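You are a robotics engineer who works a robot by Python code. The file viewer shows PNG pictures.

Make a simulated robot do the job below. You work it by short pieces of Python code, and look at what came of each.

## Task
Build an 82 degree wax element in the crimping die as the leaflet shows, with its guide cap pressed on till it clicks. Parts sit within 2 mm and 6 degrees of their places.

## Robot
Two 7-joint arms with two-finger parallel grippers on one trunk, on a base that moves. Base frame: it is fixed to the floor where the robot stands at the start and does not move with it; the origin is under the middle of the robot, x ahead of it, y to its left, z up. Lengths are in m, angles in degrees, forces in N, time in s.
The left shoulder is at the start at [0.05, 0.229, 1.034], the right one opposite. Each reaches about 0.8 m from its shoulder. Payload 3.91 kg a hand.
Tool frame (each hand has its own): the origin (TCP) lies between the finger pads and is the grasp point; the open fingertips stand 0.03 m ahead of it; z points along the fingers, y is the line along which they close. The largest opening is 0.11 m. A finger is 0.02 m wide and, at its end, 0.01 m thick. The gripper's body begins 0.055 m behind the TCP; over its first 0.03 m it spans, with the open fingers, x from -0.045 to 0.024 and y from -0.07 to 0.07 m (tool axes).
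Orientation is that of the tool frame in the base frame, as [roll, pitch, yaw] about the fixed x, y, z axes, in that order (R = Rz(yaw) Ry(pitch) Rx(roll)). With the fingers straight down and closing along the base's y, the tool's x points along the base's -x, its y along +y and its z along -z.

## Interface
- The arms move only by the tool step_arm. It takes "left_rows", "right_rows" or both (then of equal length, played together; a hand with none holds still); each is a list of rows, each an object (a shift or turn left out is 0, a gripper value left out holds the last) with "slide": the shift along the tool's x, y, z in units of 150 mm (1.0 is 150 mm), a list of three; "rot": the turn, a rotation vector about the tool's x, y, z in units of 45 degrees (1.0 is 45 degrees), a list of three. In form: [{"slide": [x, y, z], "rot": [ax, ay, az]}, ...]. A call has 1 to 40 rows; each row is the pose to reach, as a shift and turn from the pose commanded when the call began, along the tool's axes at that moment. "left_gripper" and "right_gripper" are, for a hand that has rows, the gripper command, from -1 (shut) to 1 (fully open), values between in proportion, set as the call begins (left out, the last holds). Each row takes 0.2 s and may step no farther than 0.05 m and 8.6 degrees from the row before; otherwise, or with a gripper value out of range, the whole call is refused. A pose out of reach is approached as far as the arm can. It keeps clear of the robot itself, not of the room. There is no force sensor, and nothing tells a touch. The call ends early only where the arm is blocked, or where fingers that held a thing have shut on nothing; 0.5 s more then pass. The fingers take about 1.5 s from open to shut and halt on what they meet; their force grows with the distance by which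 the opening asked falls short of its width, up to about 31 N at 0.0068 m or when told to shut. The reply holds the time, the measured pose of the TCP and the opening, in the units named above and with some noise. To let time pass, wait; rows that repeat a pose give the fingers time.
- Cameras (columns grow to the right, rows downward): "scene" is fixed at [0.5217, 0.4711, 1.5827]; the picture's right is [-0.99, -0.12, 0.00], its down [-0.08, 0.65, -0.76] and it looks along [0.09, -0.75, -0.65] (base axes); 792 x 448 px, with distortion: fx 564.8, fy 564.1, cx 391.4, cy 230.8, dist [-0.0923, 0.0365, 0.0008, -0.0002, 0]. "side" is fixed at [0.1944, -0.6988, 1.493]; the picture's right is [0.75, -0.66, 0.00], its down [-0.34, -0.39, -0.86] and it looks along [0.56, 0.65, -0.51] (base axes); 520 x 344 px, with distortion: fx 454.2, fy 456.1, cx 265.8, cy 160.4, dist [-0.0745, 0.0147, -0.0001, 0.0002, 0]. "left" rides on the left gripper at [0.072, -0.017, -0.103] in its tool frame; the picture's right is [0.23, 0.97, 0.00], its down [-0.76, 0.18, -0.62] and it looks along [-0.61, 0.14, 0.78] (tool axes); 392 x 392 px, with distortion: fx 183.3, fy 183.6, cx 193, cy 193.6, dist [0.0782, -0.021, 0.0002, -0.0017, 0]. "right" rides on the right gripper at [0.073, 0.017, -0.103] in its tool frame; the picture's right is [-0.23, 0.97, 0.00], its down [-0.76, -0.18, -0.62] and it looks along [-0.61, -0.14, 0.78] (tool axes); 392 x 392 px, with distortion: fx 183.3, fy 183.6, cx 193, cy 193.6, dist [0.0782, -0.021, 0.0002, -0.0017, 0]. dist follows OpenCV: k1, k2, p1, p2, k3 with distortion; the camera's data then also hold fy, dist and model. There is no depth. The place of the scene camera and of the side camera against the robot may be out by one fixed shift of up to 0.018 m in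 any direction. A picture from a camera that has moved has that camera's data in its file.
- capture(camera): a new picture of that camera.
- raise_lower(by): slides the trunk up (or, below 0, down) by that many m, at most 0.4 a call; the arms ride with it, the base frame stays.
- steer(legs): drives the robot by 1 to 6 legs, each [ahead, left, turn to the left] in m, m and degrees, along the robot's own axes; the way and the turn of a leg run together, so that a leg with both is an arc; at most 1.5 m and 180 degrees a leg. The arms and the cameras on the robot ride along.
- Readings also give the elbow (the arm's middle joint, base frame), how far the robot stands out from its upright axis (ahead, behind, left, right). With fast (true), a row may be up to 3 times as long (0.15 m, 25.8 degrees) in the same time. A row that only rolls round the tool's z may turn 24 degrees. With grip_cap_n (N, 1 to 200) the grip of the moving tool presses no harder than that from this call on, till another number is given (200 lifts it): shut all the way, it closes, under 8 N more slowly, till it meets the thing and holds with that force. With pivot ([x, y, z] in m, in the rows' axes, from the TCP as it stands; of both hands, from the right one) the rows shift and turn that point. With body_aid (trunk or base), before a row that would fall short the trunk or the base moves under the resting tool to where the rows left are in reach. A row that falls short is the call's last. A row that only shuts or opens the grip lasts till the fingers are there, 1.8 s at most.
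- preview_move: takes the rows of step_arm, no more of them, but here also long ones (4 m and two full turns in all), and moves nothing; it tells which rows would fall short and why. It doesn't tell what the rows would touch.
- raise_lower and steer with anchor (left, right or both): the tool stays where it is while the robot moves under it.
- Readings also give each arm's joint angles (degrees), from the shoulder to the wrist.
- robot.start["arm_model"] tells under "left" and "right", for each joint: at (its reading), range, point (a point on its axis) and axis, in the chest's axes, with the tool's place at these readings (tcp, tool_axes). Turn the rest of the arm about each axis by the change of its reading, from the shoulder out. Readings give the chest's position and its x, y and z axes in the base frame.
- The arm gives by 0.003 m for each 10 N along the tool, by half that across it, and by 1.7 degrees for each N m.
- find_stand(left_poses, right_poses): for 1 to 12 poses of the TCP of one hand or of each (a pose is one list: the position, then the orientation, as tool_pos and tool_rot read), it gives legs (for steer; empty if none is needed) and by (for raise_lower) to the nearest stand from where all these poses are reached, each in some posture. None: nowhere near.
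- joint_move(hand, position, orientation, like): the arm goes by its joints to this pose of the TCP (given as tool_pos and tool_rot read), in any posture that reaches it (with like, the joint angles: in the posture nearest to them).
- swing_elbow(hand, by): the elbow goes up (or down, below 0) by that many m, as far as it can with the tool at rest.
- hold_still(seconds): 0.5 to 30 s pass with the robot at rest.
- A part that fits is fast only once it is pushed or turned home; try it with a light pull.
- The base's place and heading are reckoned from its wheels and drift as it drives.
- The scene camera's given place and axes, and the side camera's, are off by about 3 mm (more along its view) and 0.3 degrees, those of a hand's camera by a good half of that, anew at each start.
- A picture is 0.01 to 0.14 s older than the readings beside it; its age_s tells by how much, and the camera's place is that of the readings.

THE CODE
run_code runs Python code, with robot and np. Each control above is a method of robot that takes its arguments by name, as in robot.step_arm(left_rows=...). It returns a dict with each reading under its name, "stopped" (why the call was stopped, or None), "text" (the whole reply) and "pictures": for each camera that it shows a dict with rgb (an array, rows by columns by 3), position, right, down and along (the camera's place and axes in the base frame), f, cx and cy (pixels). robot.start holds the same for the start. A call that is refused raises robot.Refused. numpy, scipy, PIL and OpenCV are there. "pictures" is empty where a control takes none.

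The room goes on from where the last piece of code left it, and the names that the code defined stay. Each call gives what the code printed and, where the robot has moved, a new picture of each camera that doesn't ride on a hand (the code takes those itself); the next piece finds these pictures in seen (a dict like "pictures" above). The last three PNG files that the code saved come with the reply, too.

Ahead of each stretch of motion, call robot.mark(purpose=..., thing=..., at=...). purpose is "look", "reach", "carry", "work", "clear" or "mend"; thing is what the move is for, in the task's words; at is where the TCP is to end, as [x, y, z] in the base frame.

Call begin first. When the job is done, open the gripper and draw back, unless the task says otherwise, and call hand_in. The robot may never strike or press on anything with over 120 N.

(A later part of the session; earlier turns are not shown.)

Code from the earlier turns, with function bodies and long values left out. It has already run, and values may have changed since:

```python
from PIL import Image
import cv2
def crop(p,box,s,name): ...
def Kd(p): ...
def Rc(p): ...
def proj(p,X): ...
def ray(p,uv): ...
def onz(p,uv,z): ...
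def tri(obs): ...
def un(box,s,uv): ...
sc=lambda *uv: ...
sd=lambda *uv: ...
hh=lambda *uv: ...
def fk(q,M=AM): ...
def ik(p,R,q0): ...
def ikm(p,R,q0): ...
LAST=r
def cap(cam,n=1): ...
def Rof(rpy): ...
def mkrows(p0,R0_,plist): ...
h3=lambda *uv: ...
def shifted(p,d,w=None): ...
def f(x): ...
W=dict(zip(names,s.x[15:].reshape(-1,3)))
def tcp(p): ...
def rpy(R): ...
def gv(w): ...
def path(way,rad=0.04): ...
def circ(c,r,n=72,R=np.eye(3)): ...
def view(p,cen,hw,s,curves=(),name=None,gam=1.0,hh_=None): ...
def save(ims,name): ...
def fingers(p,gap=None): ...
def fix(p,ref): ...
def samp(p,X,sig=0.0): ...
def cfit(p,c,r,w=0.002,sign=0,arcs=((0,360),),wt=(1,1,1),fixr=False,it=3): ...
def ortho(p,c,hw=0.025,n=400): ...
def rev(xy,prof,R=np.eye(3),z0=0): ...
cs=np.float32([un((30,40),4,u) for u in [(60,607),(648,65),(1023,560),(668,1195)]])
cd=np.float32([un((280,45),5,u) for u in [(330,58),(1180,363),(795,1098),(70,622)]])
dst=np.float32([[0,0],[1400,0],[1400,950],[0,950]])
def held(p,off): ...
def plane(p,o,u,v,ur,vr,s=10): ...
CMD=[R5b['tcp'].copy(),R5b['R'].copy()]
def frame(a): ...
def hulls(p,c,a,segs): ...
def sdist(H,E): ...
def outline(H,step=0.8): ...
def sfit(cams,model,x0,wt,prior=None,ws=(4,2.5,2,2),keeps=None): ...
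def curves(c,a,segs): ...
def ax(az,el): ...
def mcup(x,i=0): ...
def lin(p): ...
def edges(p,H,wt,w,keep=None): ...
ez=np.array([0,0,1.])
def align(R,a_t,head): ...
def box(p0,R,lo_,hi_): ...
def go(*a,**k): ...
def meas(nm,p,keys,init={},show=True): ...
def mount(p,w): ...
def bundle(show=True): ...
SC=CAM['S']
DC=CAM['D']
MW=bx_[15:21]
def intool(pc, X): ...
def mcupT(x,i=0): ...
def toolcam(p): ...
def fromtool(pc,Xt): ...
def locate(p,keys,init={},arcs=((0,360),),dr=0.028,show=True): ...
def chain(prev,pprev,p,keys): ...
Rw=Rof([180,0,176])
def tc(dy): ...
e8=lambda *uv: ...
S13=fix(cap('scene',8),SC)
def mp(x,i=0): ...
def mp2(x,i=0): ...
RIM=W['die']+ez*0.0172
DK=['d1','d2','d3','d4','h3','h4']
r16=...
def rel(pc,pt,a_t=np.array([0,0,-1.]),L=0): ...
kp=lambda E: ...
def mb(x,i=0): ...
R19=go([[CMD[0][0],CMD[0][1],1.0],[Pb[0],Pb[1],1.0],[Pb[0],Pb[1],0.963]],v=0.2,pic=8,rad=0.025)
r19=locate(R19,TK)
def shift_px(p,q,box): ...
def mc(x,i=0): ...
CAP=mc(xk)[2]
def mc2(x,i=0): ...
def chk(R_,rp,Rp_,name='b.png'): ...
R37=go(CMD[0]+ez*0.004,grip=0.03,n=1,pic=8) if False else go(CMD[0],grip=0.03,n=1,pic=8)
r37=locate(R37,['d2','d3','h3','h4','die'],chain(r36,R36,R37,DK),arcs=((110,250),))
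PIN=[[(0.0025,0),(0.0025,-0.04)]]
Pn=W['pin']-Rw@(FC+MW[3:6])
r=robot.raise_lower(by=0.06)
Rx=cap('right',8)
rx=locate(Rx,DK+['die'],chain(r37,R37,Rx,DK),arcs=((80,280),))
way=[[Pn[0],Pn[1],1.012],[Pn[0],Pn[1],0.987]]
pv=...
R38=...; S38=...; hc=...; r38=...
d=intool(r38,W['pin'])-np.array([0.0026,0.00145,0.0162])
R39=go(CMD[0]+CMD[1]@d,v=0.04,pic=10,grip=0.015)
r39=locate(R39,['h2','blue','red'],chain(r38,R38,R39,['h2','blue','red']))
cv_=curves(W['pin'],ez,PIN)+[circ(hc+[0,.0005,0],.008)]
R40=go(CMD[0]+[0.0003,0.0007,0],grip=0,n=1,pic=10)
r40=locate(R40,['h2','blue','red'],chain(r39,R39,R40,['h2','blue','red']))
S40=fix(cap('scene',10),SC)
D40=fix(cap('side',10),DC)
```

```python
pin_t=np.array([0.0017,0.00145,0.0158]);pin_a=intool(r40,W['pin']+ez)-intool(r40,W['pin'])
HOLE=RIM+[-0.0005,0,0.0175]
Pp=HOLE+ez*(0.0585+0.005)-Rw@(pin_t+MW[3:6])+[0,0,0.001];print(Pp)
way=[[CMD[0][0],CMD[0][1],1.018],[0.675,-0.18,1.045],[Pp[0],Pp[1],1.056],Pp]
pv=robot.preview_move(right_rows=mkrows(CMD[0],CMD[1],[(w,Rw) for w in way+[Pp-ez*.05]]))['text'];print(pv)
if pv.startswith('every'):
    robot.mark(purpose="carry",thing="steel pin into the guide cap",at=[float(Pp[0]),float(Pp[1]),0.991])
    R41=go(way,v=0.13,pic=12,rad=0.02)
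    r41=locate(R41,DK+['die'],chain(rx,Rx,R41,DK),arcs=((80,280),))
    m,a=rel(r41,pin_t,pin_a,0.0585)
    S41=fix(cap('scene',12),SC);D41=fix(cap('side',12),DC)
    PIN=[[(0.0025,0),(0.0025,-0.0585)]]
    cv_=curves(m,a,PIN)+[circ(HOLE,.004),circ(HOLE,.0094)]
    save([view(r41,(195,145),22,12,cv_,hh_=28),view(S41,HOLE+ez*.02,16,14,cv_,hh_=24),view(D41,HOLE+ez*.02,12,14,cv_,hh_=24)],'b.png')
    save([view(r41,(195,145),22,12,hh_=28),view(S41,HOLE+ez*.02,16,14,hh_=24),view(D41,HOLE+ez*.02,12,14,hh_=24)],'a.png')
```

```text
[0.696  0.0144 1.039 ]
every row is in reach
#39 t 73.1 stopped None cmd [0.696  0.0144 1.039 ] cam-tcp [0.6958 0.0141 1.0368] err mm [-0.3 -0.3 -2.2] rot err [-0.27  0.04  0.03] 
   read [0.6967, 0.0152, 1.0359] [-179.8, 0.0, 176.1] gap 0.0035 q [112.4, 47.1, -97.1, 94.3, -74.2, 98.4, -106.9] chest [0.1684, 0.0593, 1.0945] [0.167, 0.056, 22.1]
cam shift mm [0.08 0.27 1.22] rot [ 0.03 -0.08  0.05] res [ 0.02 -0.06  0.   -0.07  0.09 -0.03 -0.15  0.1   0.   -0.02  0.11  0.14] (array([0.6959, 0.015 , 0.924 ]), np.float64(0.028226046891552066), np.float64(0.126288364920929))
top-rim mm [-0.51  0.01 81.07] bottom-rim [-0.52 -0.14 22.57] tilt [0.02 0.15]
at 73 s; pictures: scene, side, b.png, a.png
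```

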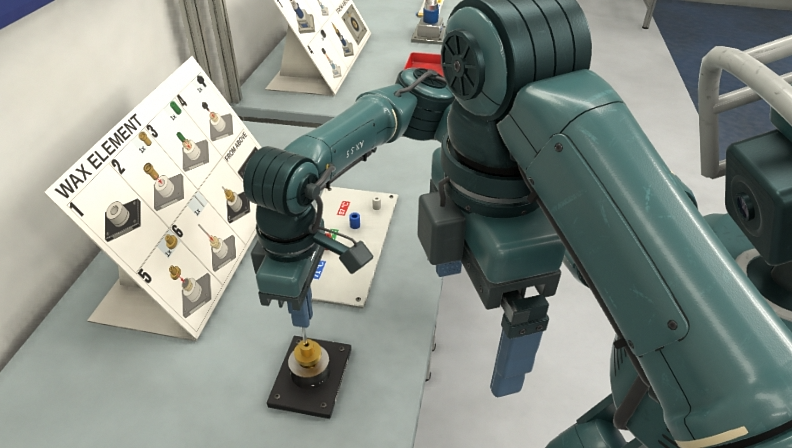

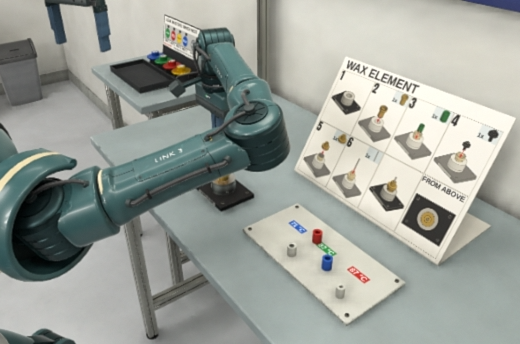

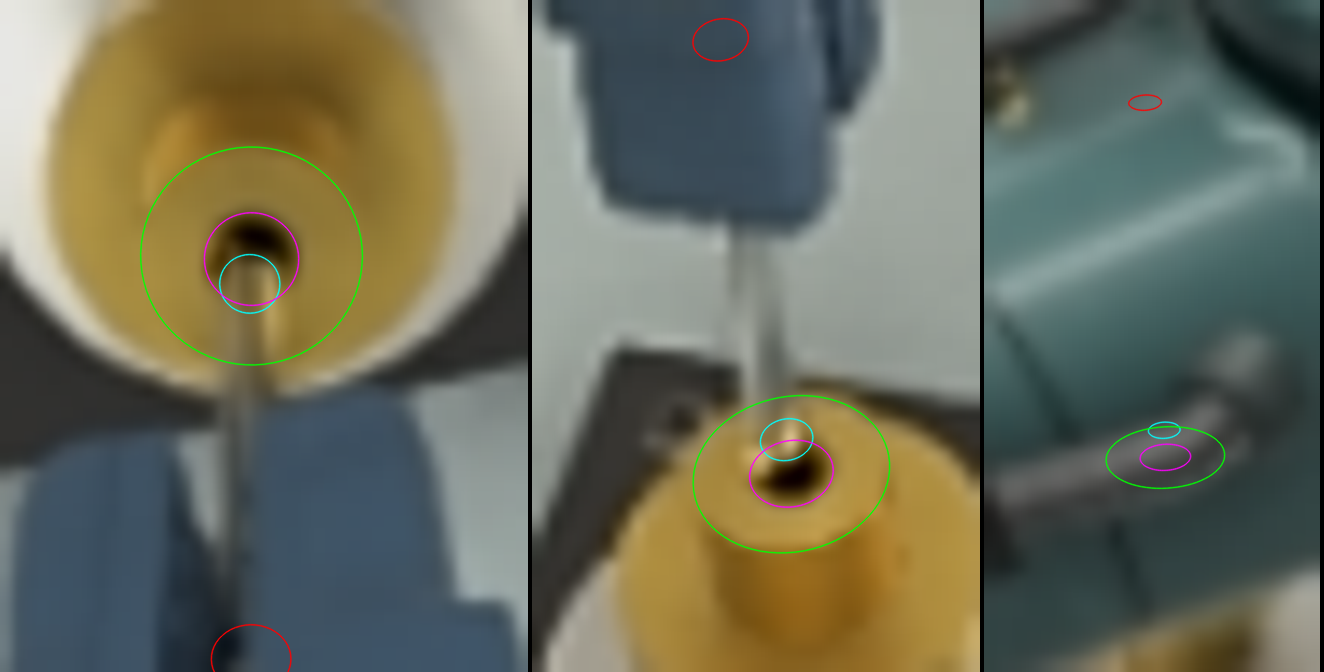

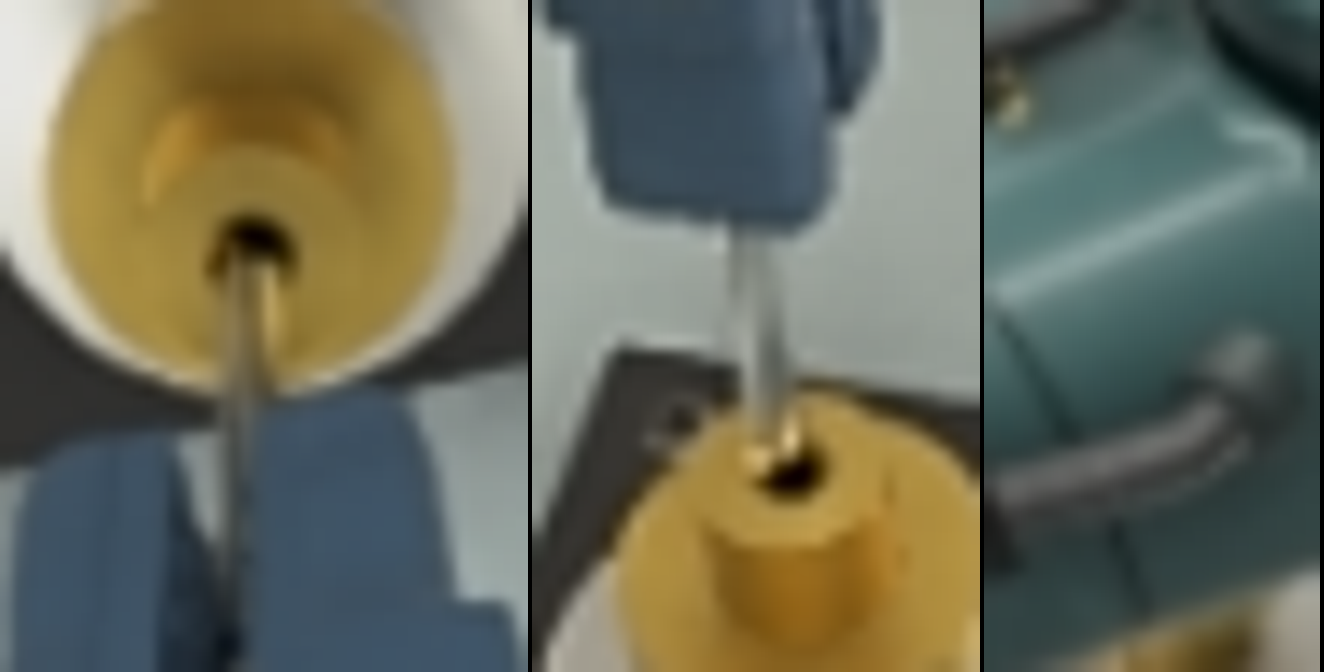

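```python
b=CMD[0]+[-0.0002,0,0]
R42=go([b-ez*.002,b-ez*0.020],v=0.02,pic=10,rad=0.001)
def chk2(R_,rp,Rp_):
    r_=locate(R_,DK+['die'],chain(rp,Rp_,R_,DK),arcs=((100,260),))
    m,a=rel(r_,pin_t,pin_a,0.0585)
    S_=fix(cap('scene',10),SC)
    cv_=curves(m,a,PIN)[:1]+[circ(HOLE,.004),circ(HOLE,.0094)]
    save([view(r_,(195,152),20,12,cv_,hh_=28),view(r_,(195,152),20,12,hh_=28,gam=.6),view(S_,HOLE+ez*.01,16,14,cv_,hh_=24)],'b.png');return r_
r42=chk2(R42,r41,R41)
```

```text
#40 t 75.0 stopped None cmd [0.6958 0.0144 1.019 ] cam-tcp [0.6957 0.0159 1.0175] err mm [-0.1  1.5 -1.5] rot err [-0.13 -0.01  0.08] 
   read [0.6958, 0.0146, 1.0154] [-179.7, 0.0, 176.1] gap 0.0035 q [110.4, 47.7, -97.6, 95.7, -75.7, 96.3, -106.4] chest [0.1686, 0.0593, 1.0944] [0.167, 0.0561, 22.1]
cam shift mm [ 0.52 -0.88  0.54] rot [-0.07 -0.07  0.04] res [ 0.03  0.03  0.11  0.03  0.04 -0.07 -0.11  0.04 -0.02  0.01  0.01  0.03] (array([0.6959, 0.015 , 0.924 ]), np.float64(0.028206880067267983), np.float64(0.1003223519844361))
top-rim mm [-0.17  0.5  61.12] bottom-rim [-0.15  0.38  2.62] tilt [-0.02  0.11]
at 75 s; pictures: scene, side, b.png
```

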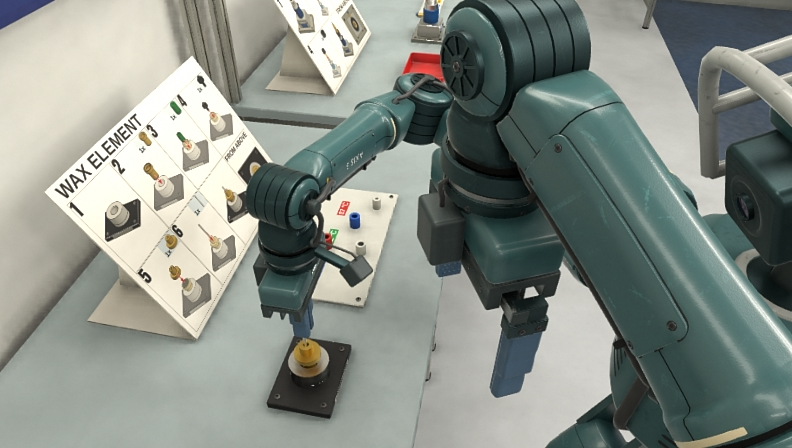

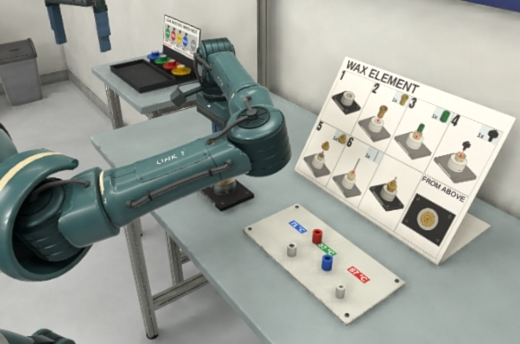

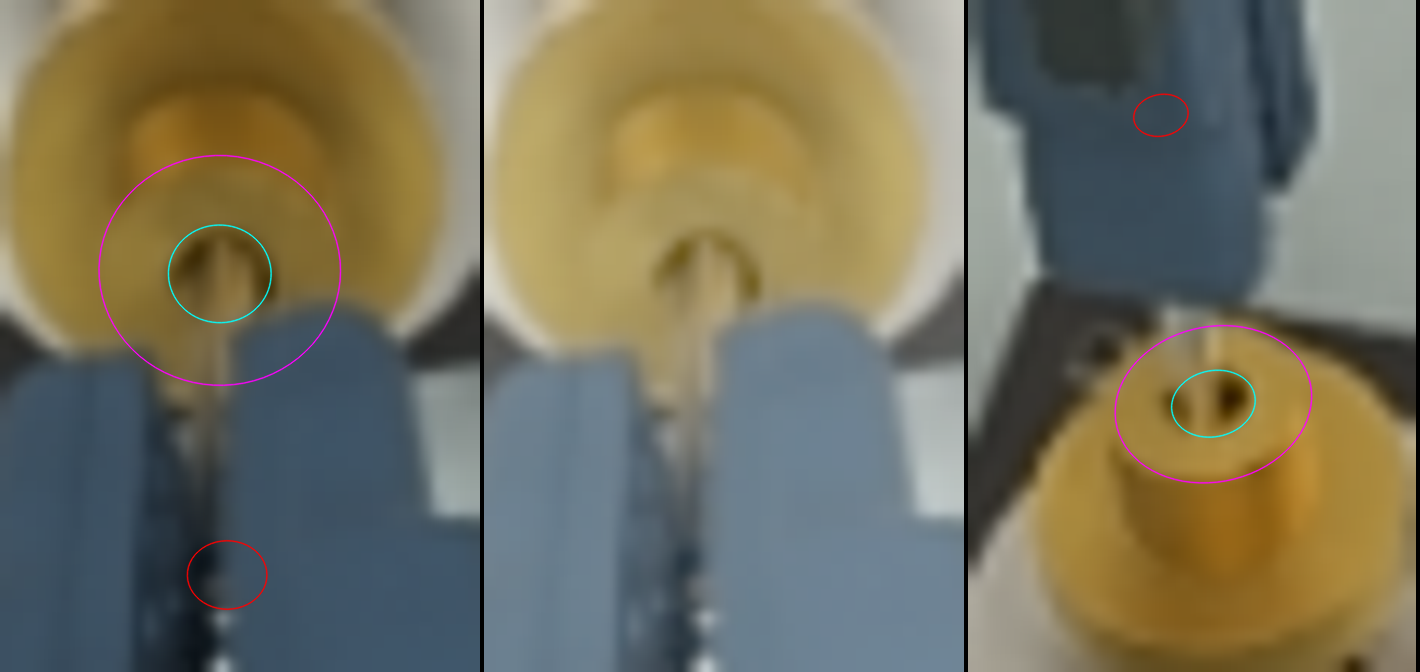

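```python
b=CMD[0]+[-0.0003,-0.0005,0]
R43=go([b-ez*.005,b-ez*0.0285],v=0.03,pic=10,rad=0.002)
r43=chk2(R43,r42,R42)
save([view(p,(195,168),9,20,hh_=16,gam=.5) for p in (R40,R41,R42,R43)],'a.png')
```

```text
#41 t 76.7 stopped None cmd [0.6955 0.0139 0.9905] cam-tcp [0.6954 0.014  0.9934] err mm [-0.1  0.1  2.9] rot err [-0.05 -0.22 -0.01] 
   read [0.6952, 0.0157, 0.9927] [-179.9, 0.2, 176.1] gap 0.0035 q [107.9, 48.7, -98.3, 97.5, -77.9, 93.6, -105.8] chest [0.1672, 0.0599, 1.0947] [0.167, 0.056, 22.1]
cam shift mm [-0.07  0.07  0.57] rot [-0.04 -0.08  0.06] res [-0.05  0.01  0.15  0.21 -0.02 -0.14 -0.02  0.06 -0.02 -0.03 -0.02 -0.01] (array([0.696, 0.015, 0.924]), np.float64(0.02817281663800147), np.float64(0.09501432330975547))
top-rim mm [-0.95 -0.3  37.07] bottom-rim [ -0.71  -0.31 -21.43] tilt [-0.23  0.01]
at 77 s; pictures: scene, side, b.png, a.png
```

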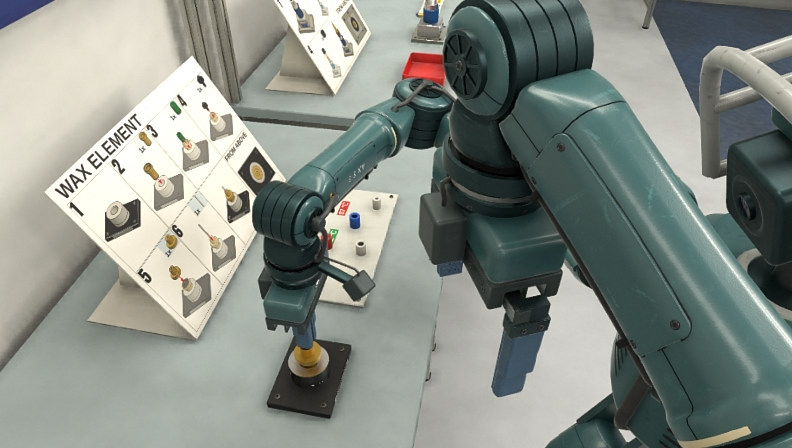

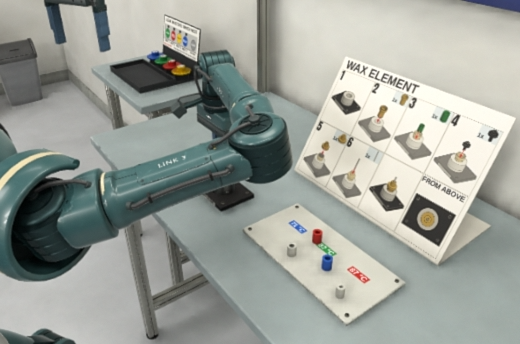

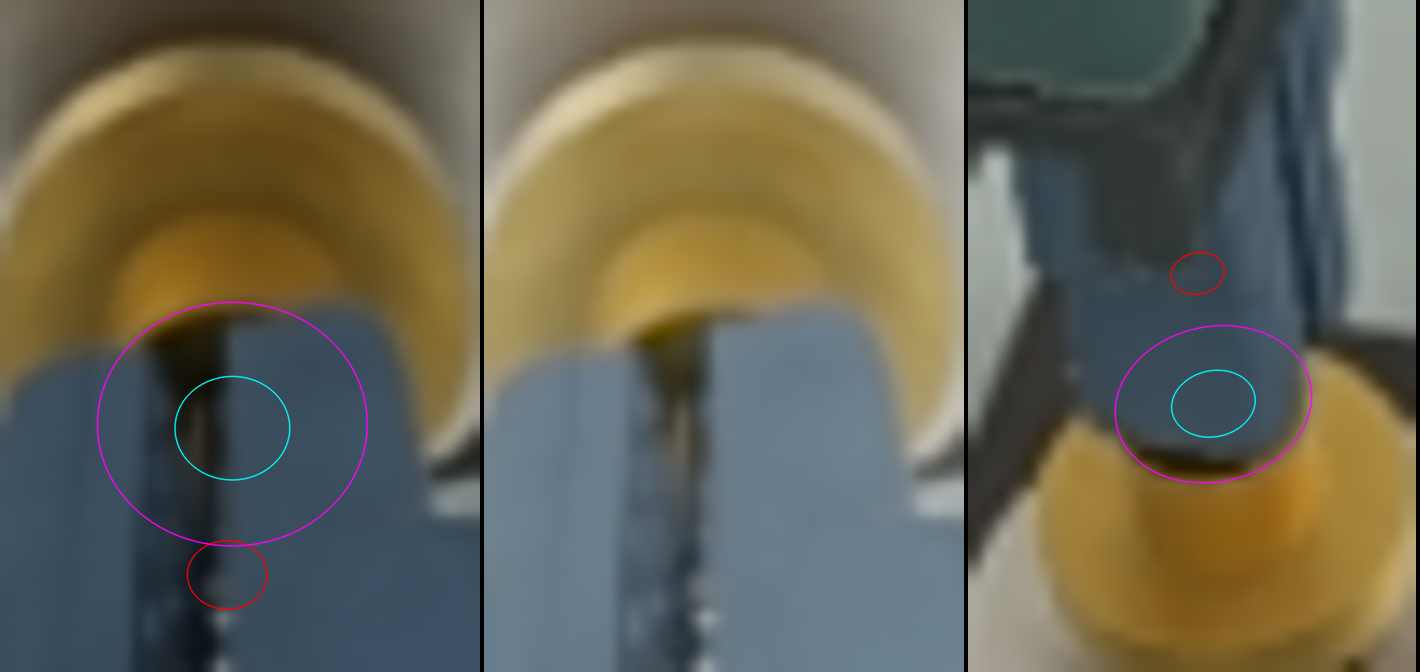

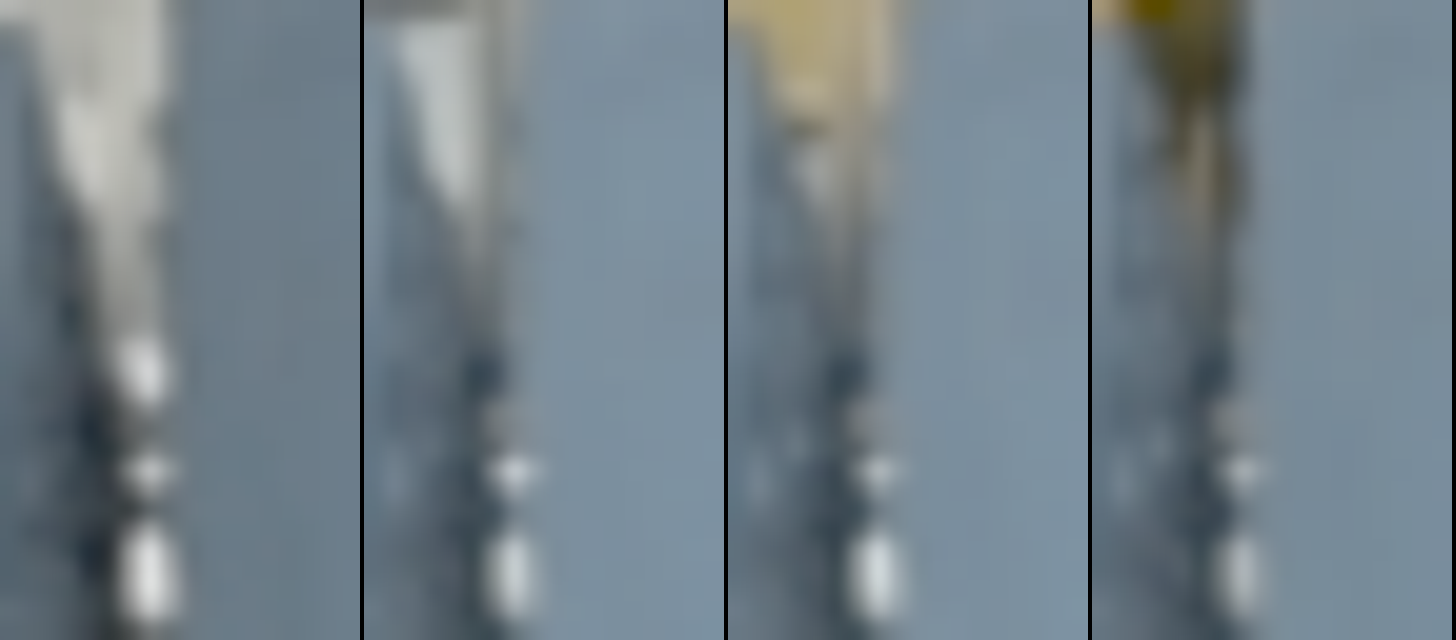

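```python
Sx=cap('scene',20);Dx=cap('side',20)
def rect(p,c,box,k):
    H=cv2.getPerspectiveTransform(c,np.float32((dst-box[:2])*k));return np.clip(cv2.warpPerspective(p['f32'],H,(int((box[2]-box[0])*k),int((box[3]-box[1])*k)),flags=cv2.INTER_LANCZOS4),0,255).astype(np.uint8)
bxx=np.array([700,590,1030,860])
Sa=dict(S38);Sa['f32']=(S38['f32']+S40['f32']+S13['f32'])/3
Da=dict(Dx);Da['f32']=(Dx['f32']*2+D41['f32'])/3
A=rect(Sa,cs,bxx,3);B=rect(Da,cd,bxx,3)
Image.fromarray(A).save('a.png');Image.fromarray(B).save('b.png')
print([tri([(SC,u),(DC,v)])[0] for u,v in zip(cs,cd)])
C=[tri([(SC,u),(DC,v)])[0] for u,v in zip(cs,cd)];print(np.linalg.norm(C[0]-C[1]),np.linalg.norm(C[1]-C[2]),np.linalg.norm(C[3]-C[0]))
Image.fromarray(rect(Sa,cs,np.array([370,600,700,920]),3)).save('c.png')
print([(onz(r16,h3(*u),0.8955)-W['die']) for u in [(365,296),(748,194),(753,472),(465,529)]])
```

```text
[array([ 1.032 , -0.0379,  1.1472]), array([ 1.0014, -0.4541,  1.1473]), array([ 0.8539, -0.4452,  0.8871]), array([ 0.8825, -0.0261,  0.889 ])]
0.4174129422440987 0.2992246316022703 0.2985611924871336
[array([-0.0488, -0.0547, -0.0285]), array([-0.0402,  0.062 , -0.0285]), array([ 0.0469,  0.0555, -0.0285]), array([ 0.0385, -0.0612, -0.0285])]
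at 77 s; pictures: a.png, b.png, c.png
```

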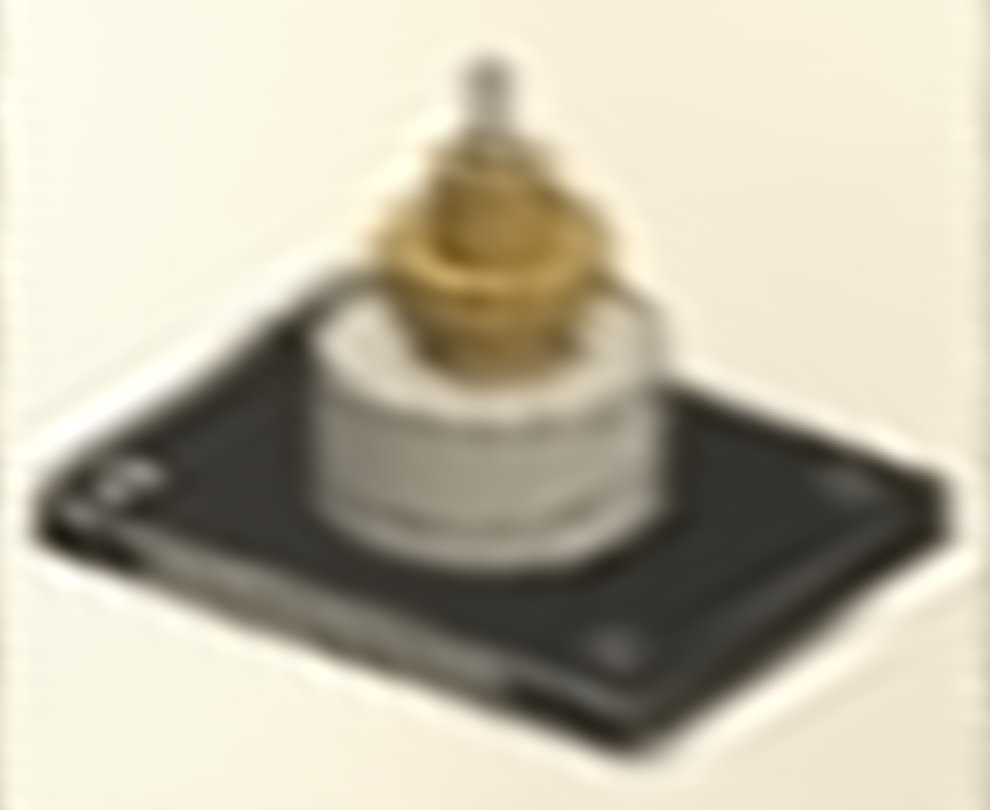

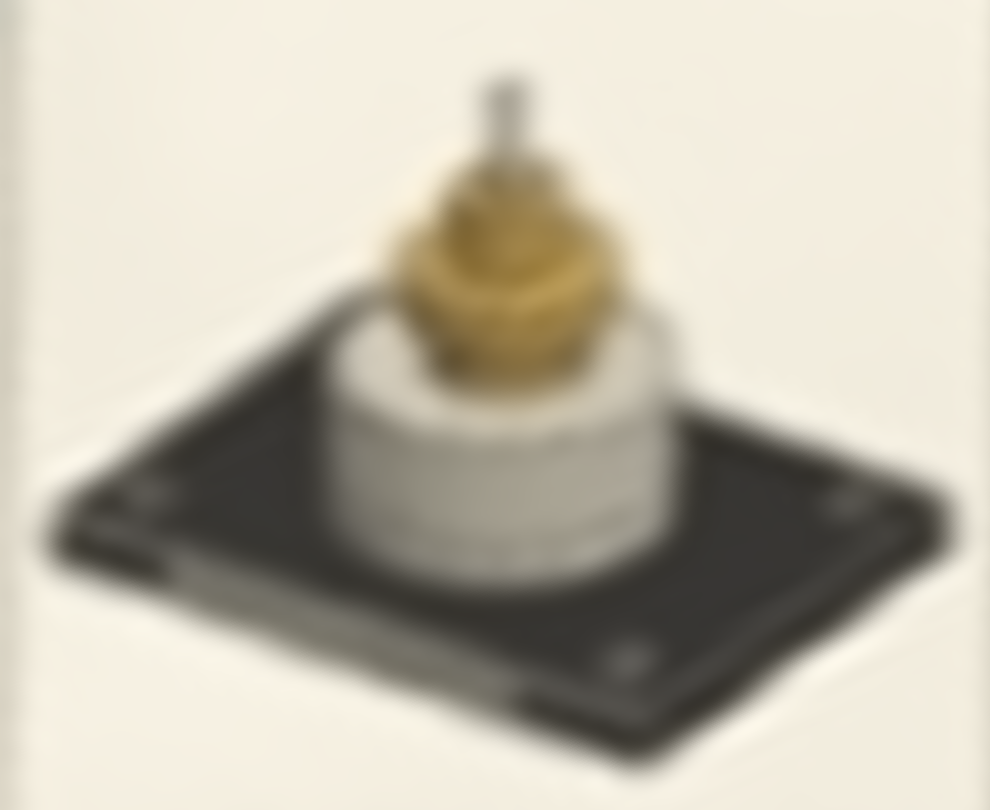

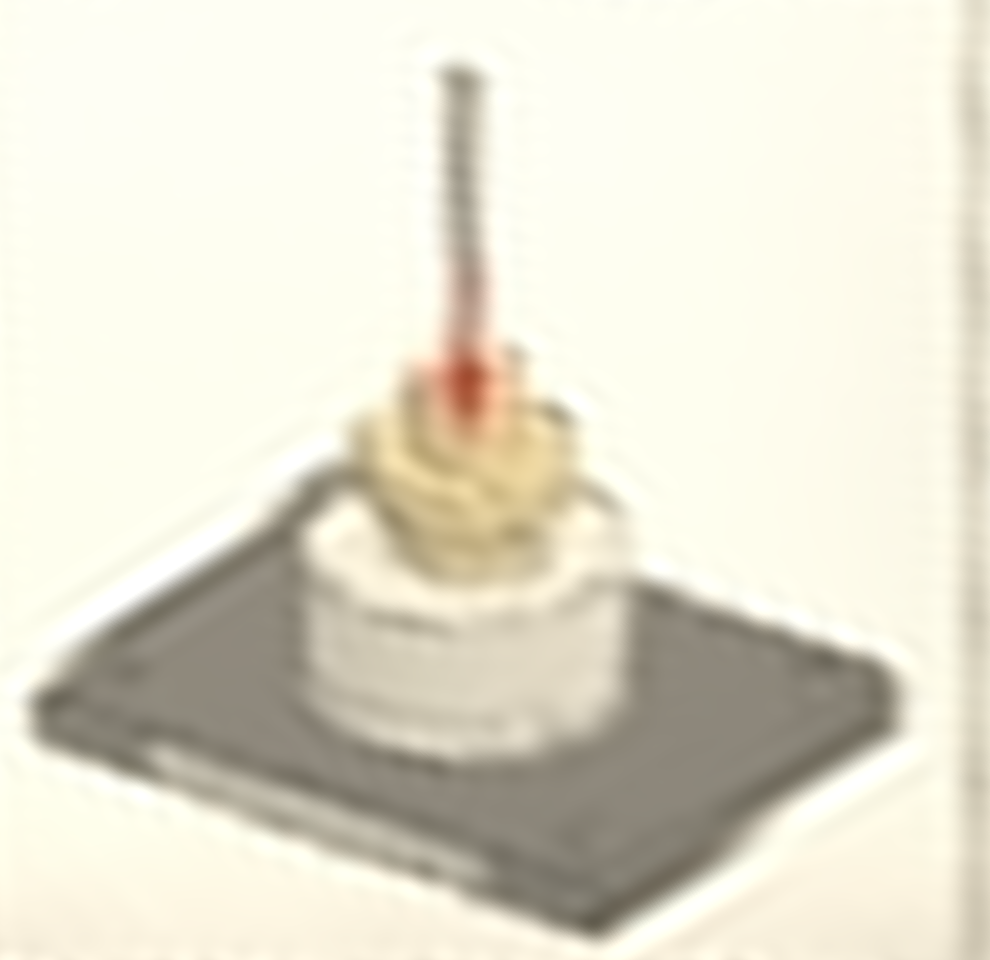

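```python
end=[0.64,-0.06,1.085]
pv=robot.preview_move(right_rows=mkrows(CMD[0],CMD[1],[([CMD[0][0],CMD[0][1],1.06],Rw),(end,Rw)]))['text'];print(pv)
robot.mark(purpose="clear",thing="finished wax element",at=end)
R44=go(CMD[0]+ez*0.004,grip=0.035,n=2,pic=10)
r44=locate(R44,['d2','d3','h3','h4','die'],chain(r43,R43,R44,DK),arcs=((100,260),))
TOP=RIM+[-0.0004,0,0.037]
cv_=[circ(TOP,.0025)]+curves(HOLE,ez,CAP)
save([view(r44,(195,155),30,11,cv_),view(r44,(195,155),30,11)],'a.png')
if R44['gap']>0.015 and pv.startswith('every'):
    R45=go([[CMD[0][0],CMD[0][1],1.06],end],grip=0.07,v=0.15,pic=10,rad=0.025)
    S45=fix(cap('scene',12),SC);D45=fix(cap('side',12),DC)
    r45=locate(R45,['d2','d3','h3','h2'],chain(r44,R44,R45,['d2','d3','h3','h2']))
    save([view(S45,W['die']+ez*.022,26,10,cv_),view(D45,W['die']+ez*.022,18,14,cv_),view(r45,W['die']+ez*.022,28,9,cv_)],'b.png')
    save([view(S45,W['die']+ez*.022,26,10),view(D45,W['die']+ez*.022,18,14),view(r45,W['die']+ez*.022,28,9)],'c.png')
    for k in ['red','blue']:print(k,cfit(S45,W[k],.0048,.002,1)[0]-cfit(SC,W[k],.0048,.002,1)[0])
```

```text
every row is in reach
#42 t 77.3 stopped None cmd [0.6955 0.0139 0.9945] cam-tcp [0.6936 0.0154 0.9915] err mm [-1.9  1.5 -2.9] rot err [-0.1  -0.25  0.04] 
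   read [0.6948, 0.0155, 0.9925] [-179.9, 0.1, 176.1] gap 0.0346 q [107.8, 48.7, -98.3, 97.8, -78.0, 93.5, -105.7] chest [0.1677, 0.0601, 1.0943] [0.167, 0.0561, 22.1]
cam shift mm [ 1.39 -1.18  1.22] rot [-0.02 -0.04  0.02] res [ 0.11  0.17  0.02 -0.05 -0.03 -0.02 -0.02 -0.03] (array([0.696, 0.015, 0.924]), np.float64(0.028215233245361647), np.float64(0.08434204430674865))
#43 t 79.1 stopped None cmd [ 0.64  -0.06   1.085] cam-tcp [ 0.6394 -0.0602  1.0846] err mm [-0.6 -0.2 -0.4] rot err [ 0.08 -0.09  0.01] 
   read [0.6401, -0.0604, 1.0846] [179.9, 0.3, 176.1] gap 0.0695 q [119.5, 61.2, -92.3, 107.8, -68.6, 107.6, -104.5] chest [0.1677, 0.06, 1.0943] [0.167, 0.0561, 22.1]
cam shift mm [ 0.96 -4.2   0.06] rot [ 0.38 -0.03  1.27] res [ 0.07 -0.29  0.13  0.94 -0.89 -1.56  0.16  0.32] 
red [-0.0001  0.0001  0.    ]
blue [-0.0011 -0.0004  0.    ]
at 79 s; pictures: scene, side, a.png, b.png, c.png
```

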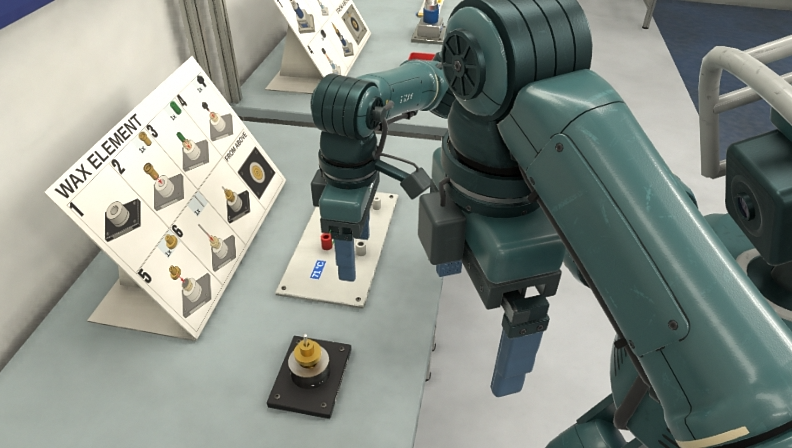

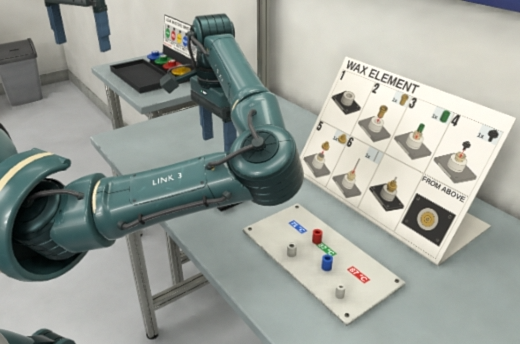

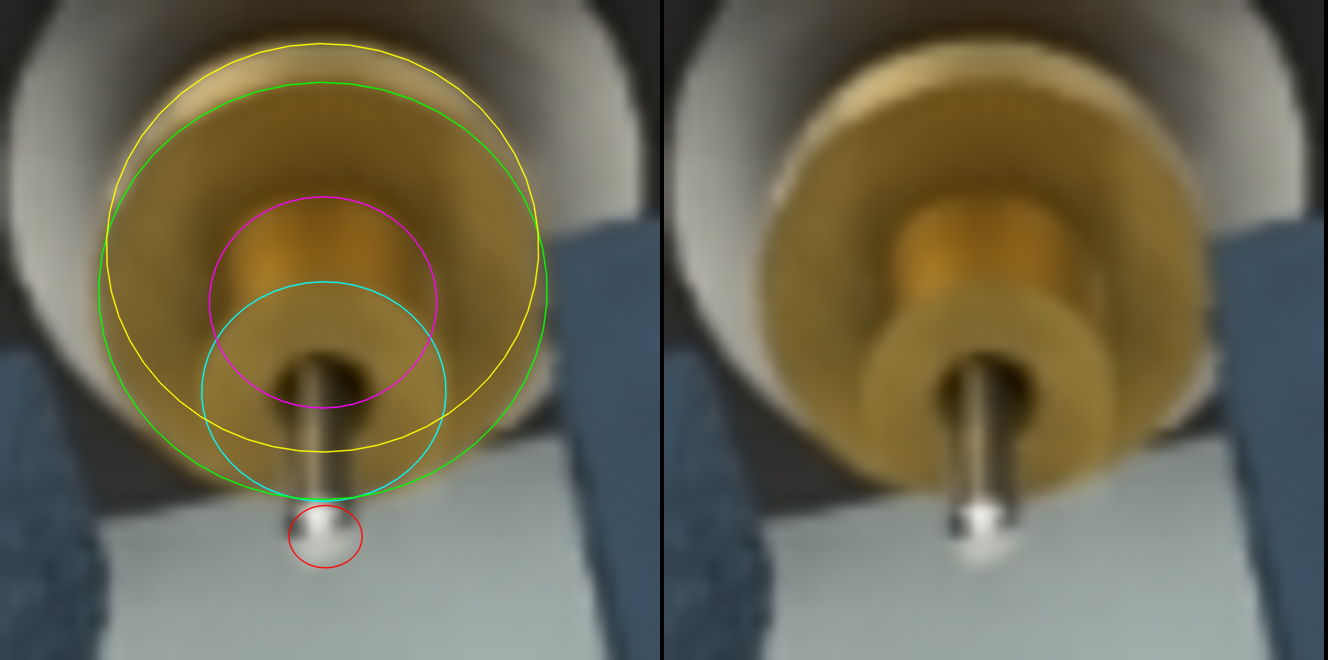

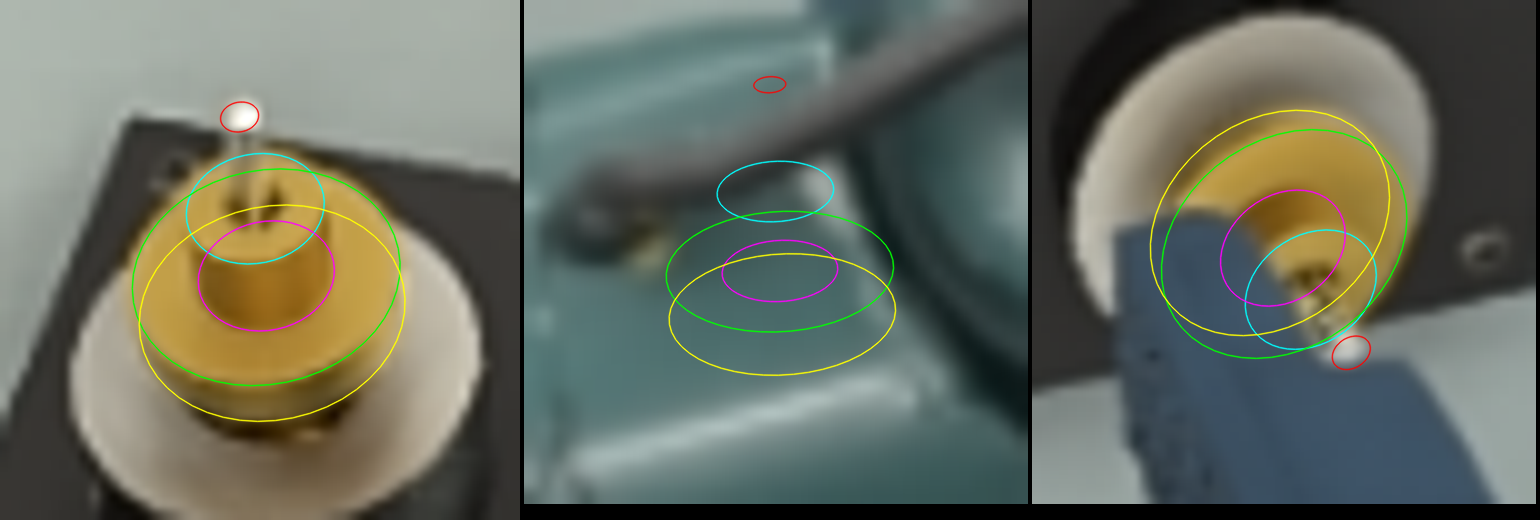

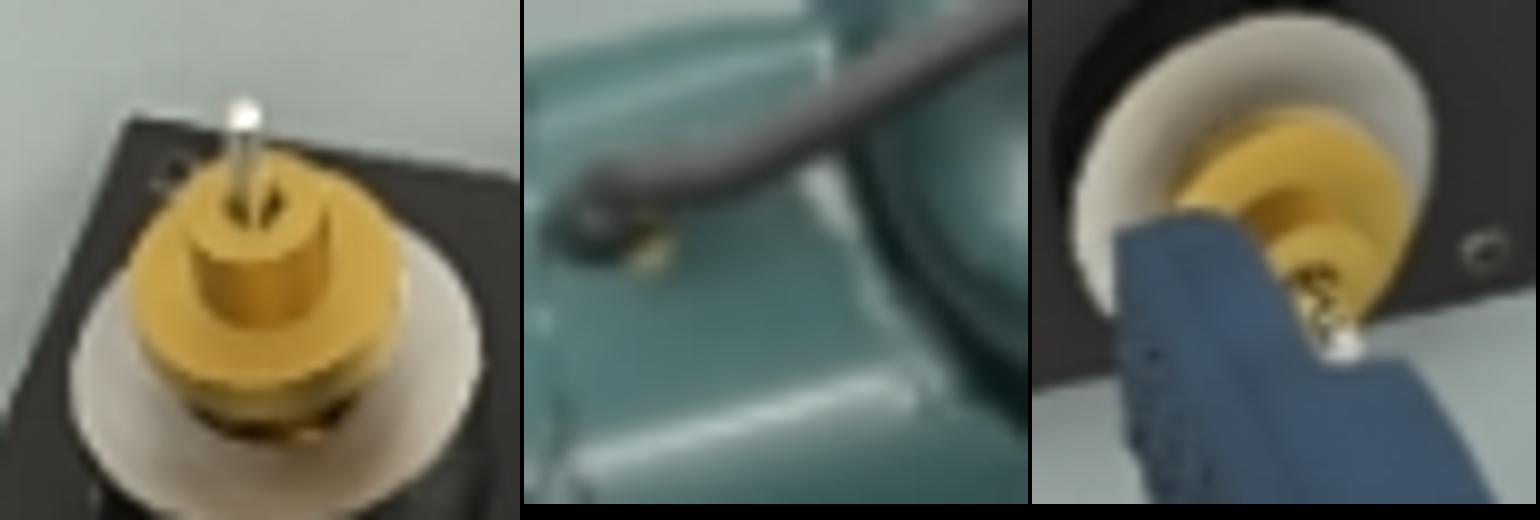

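Request:
hand_in()

```text
Handed in.
```

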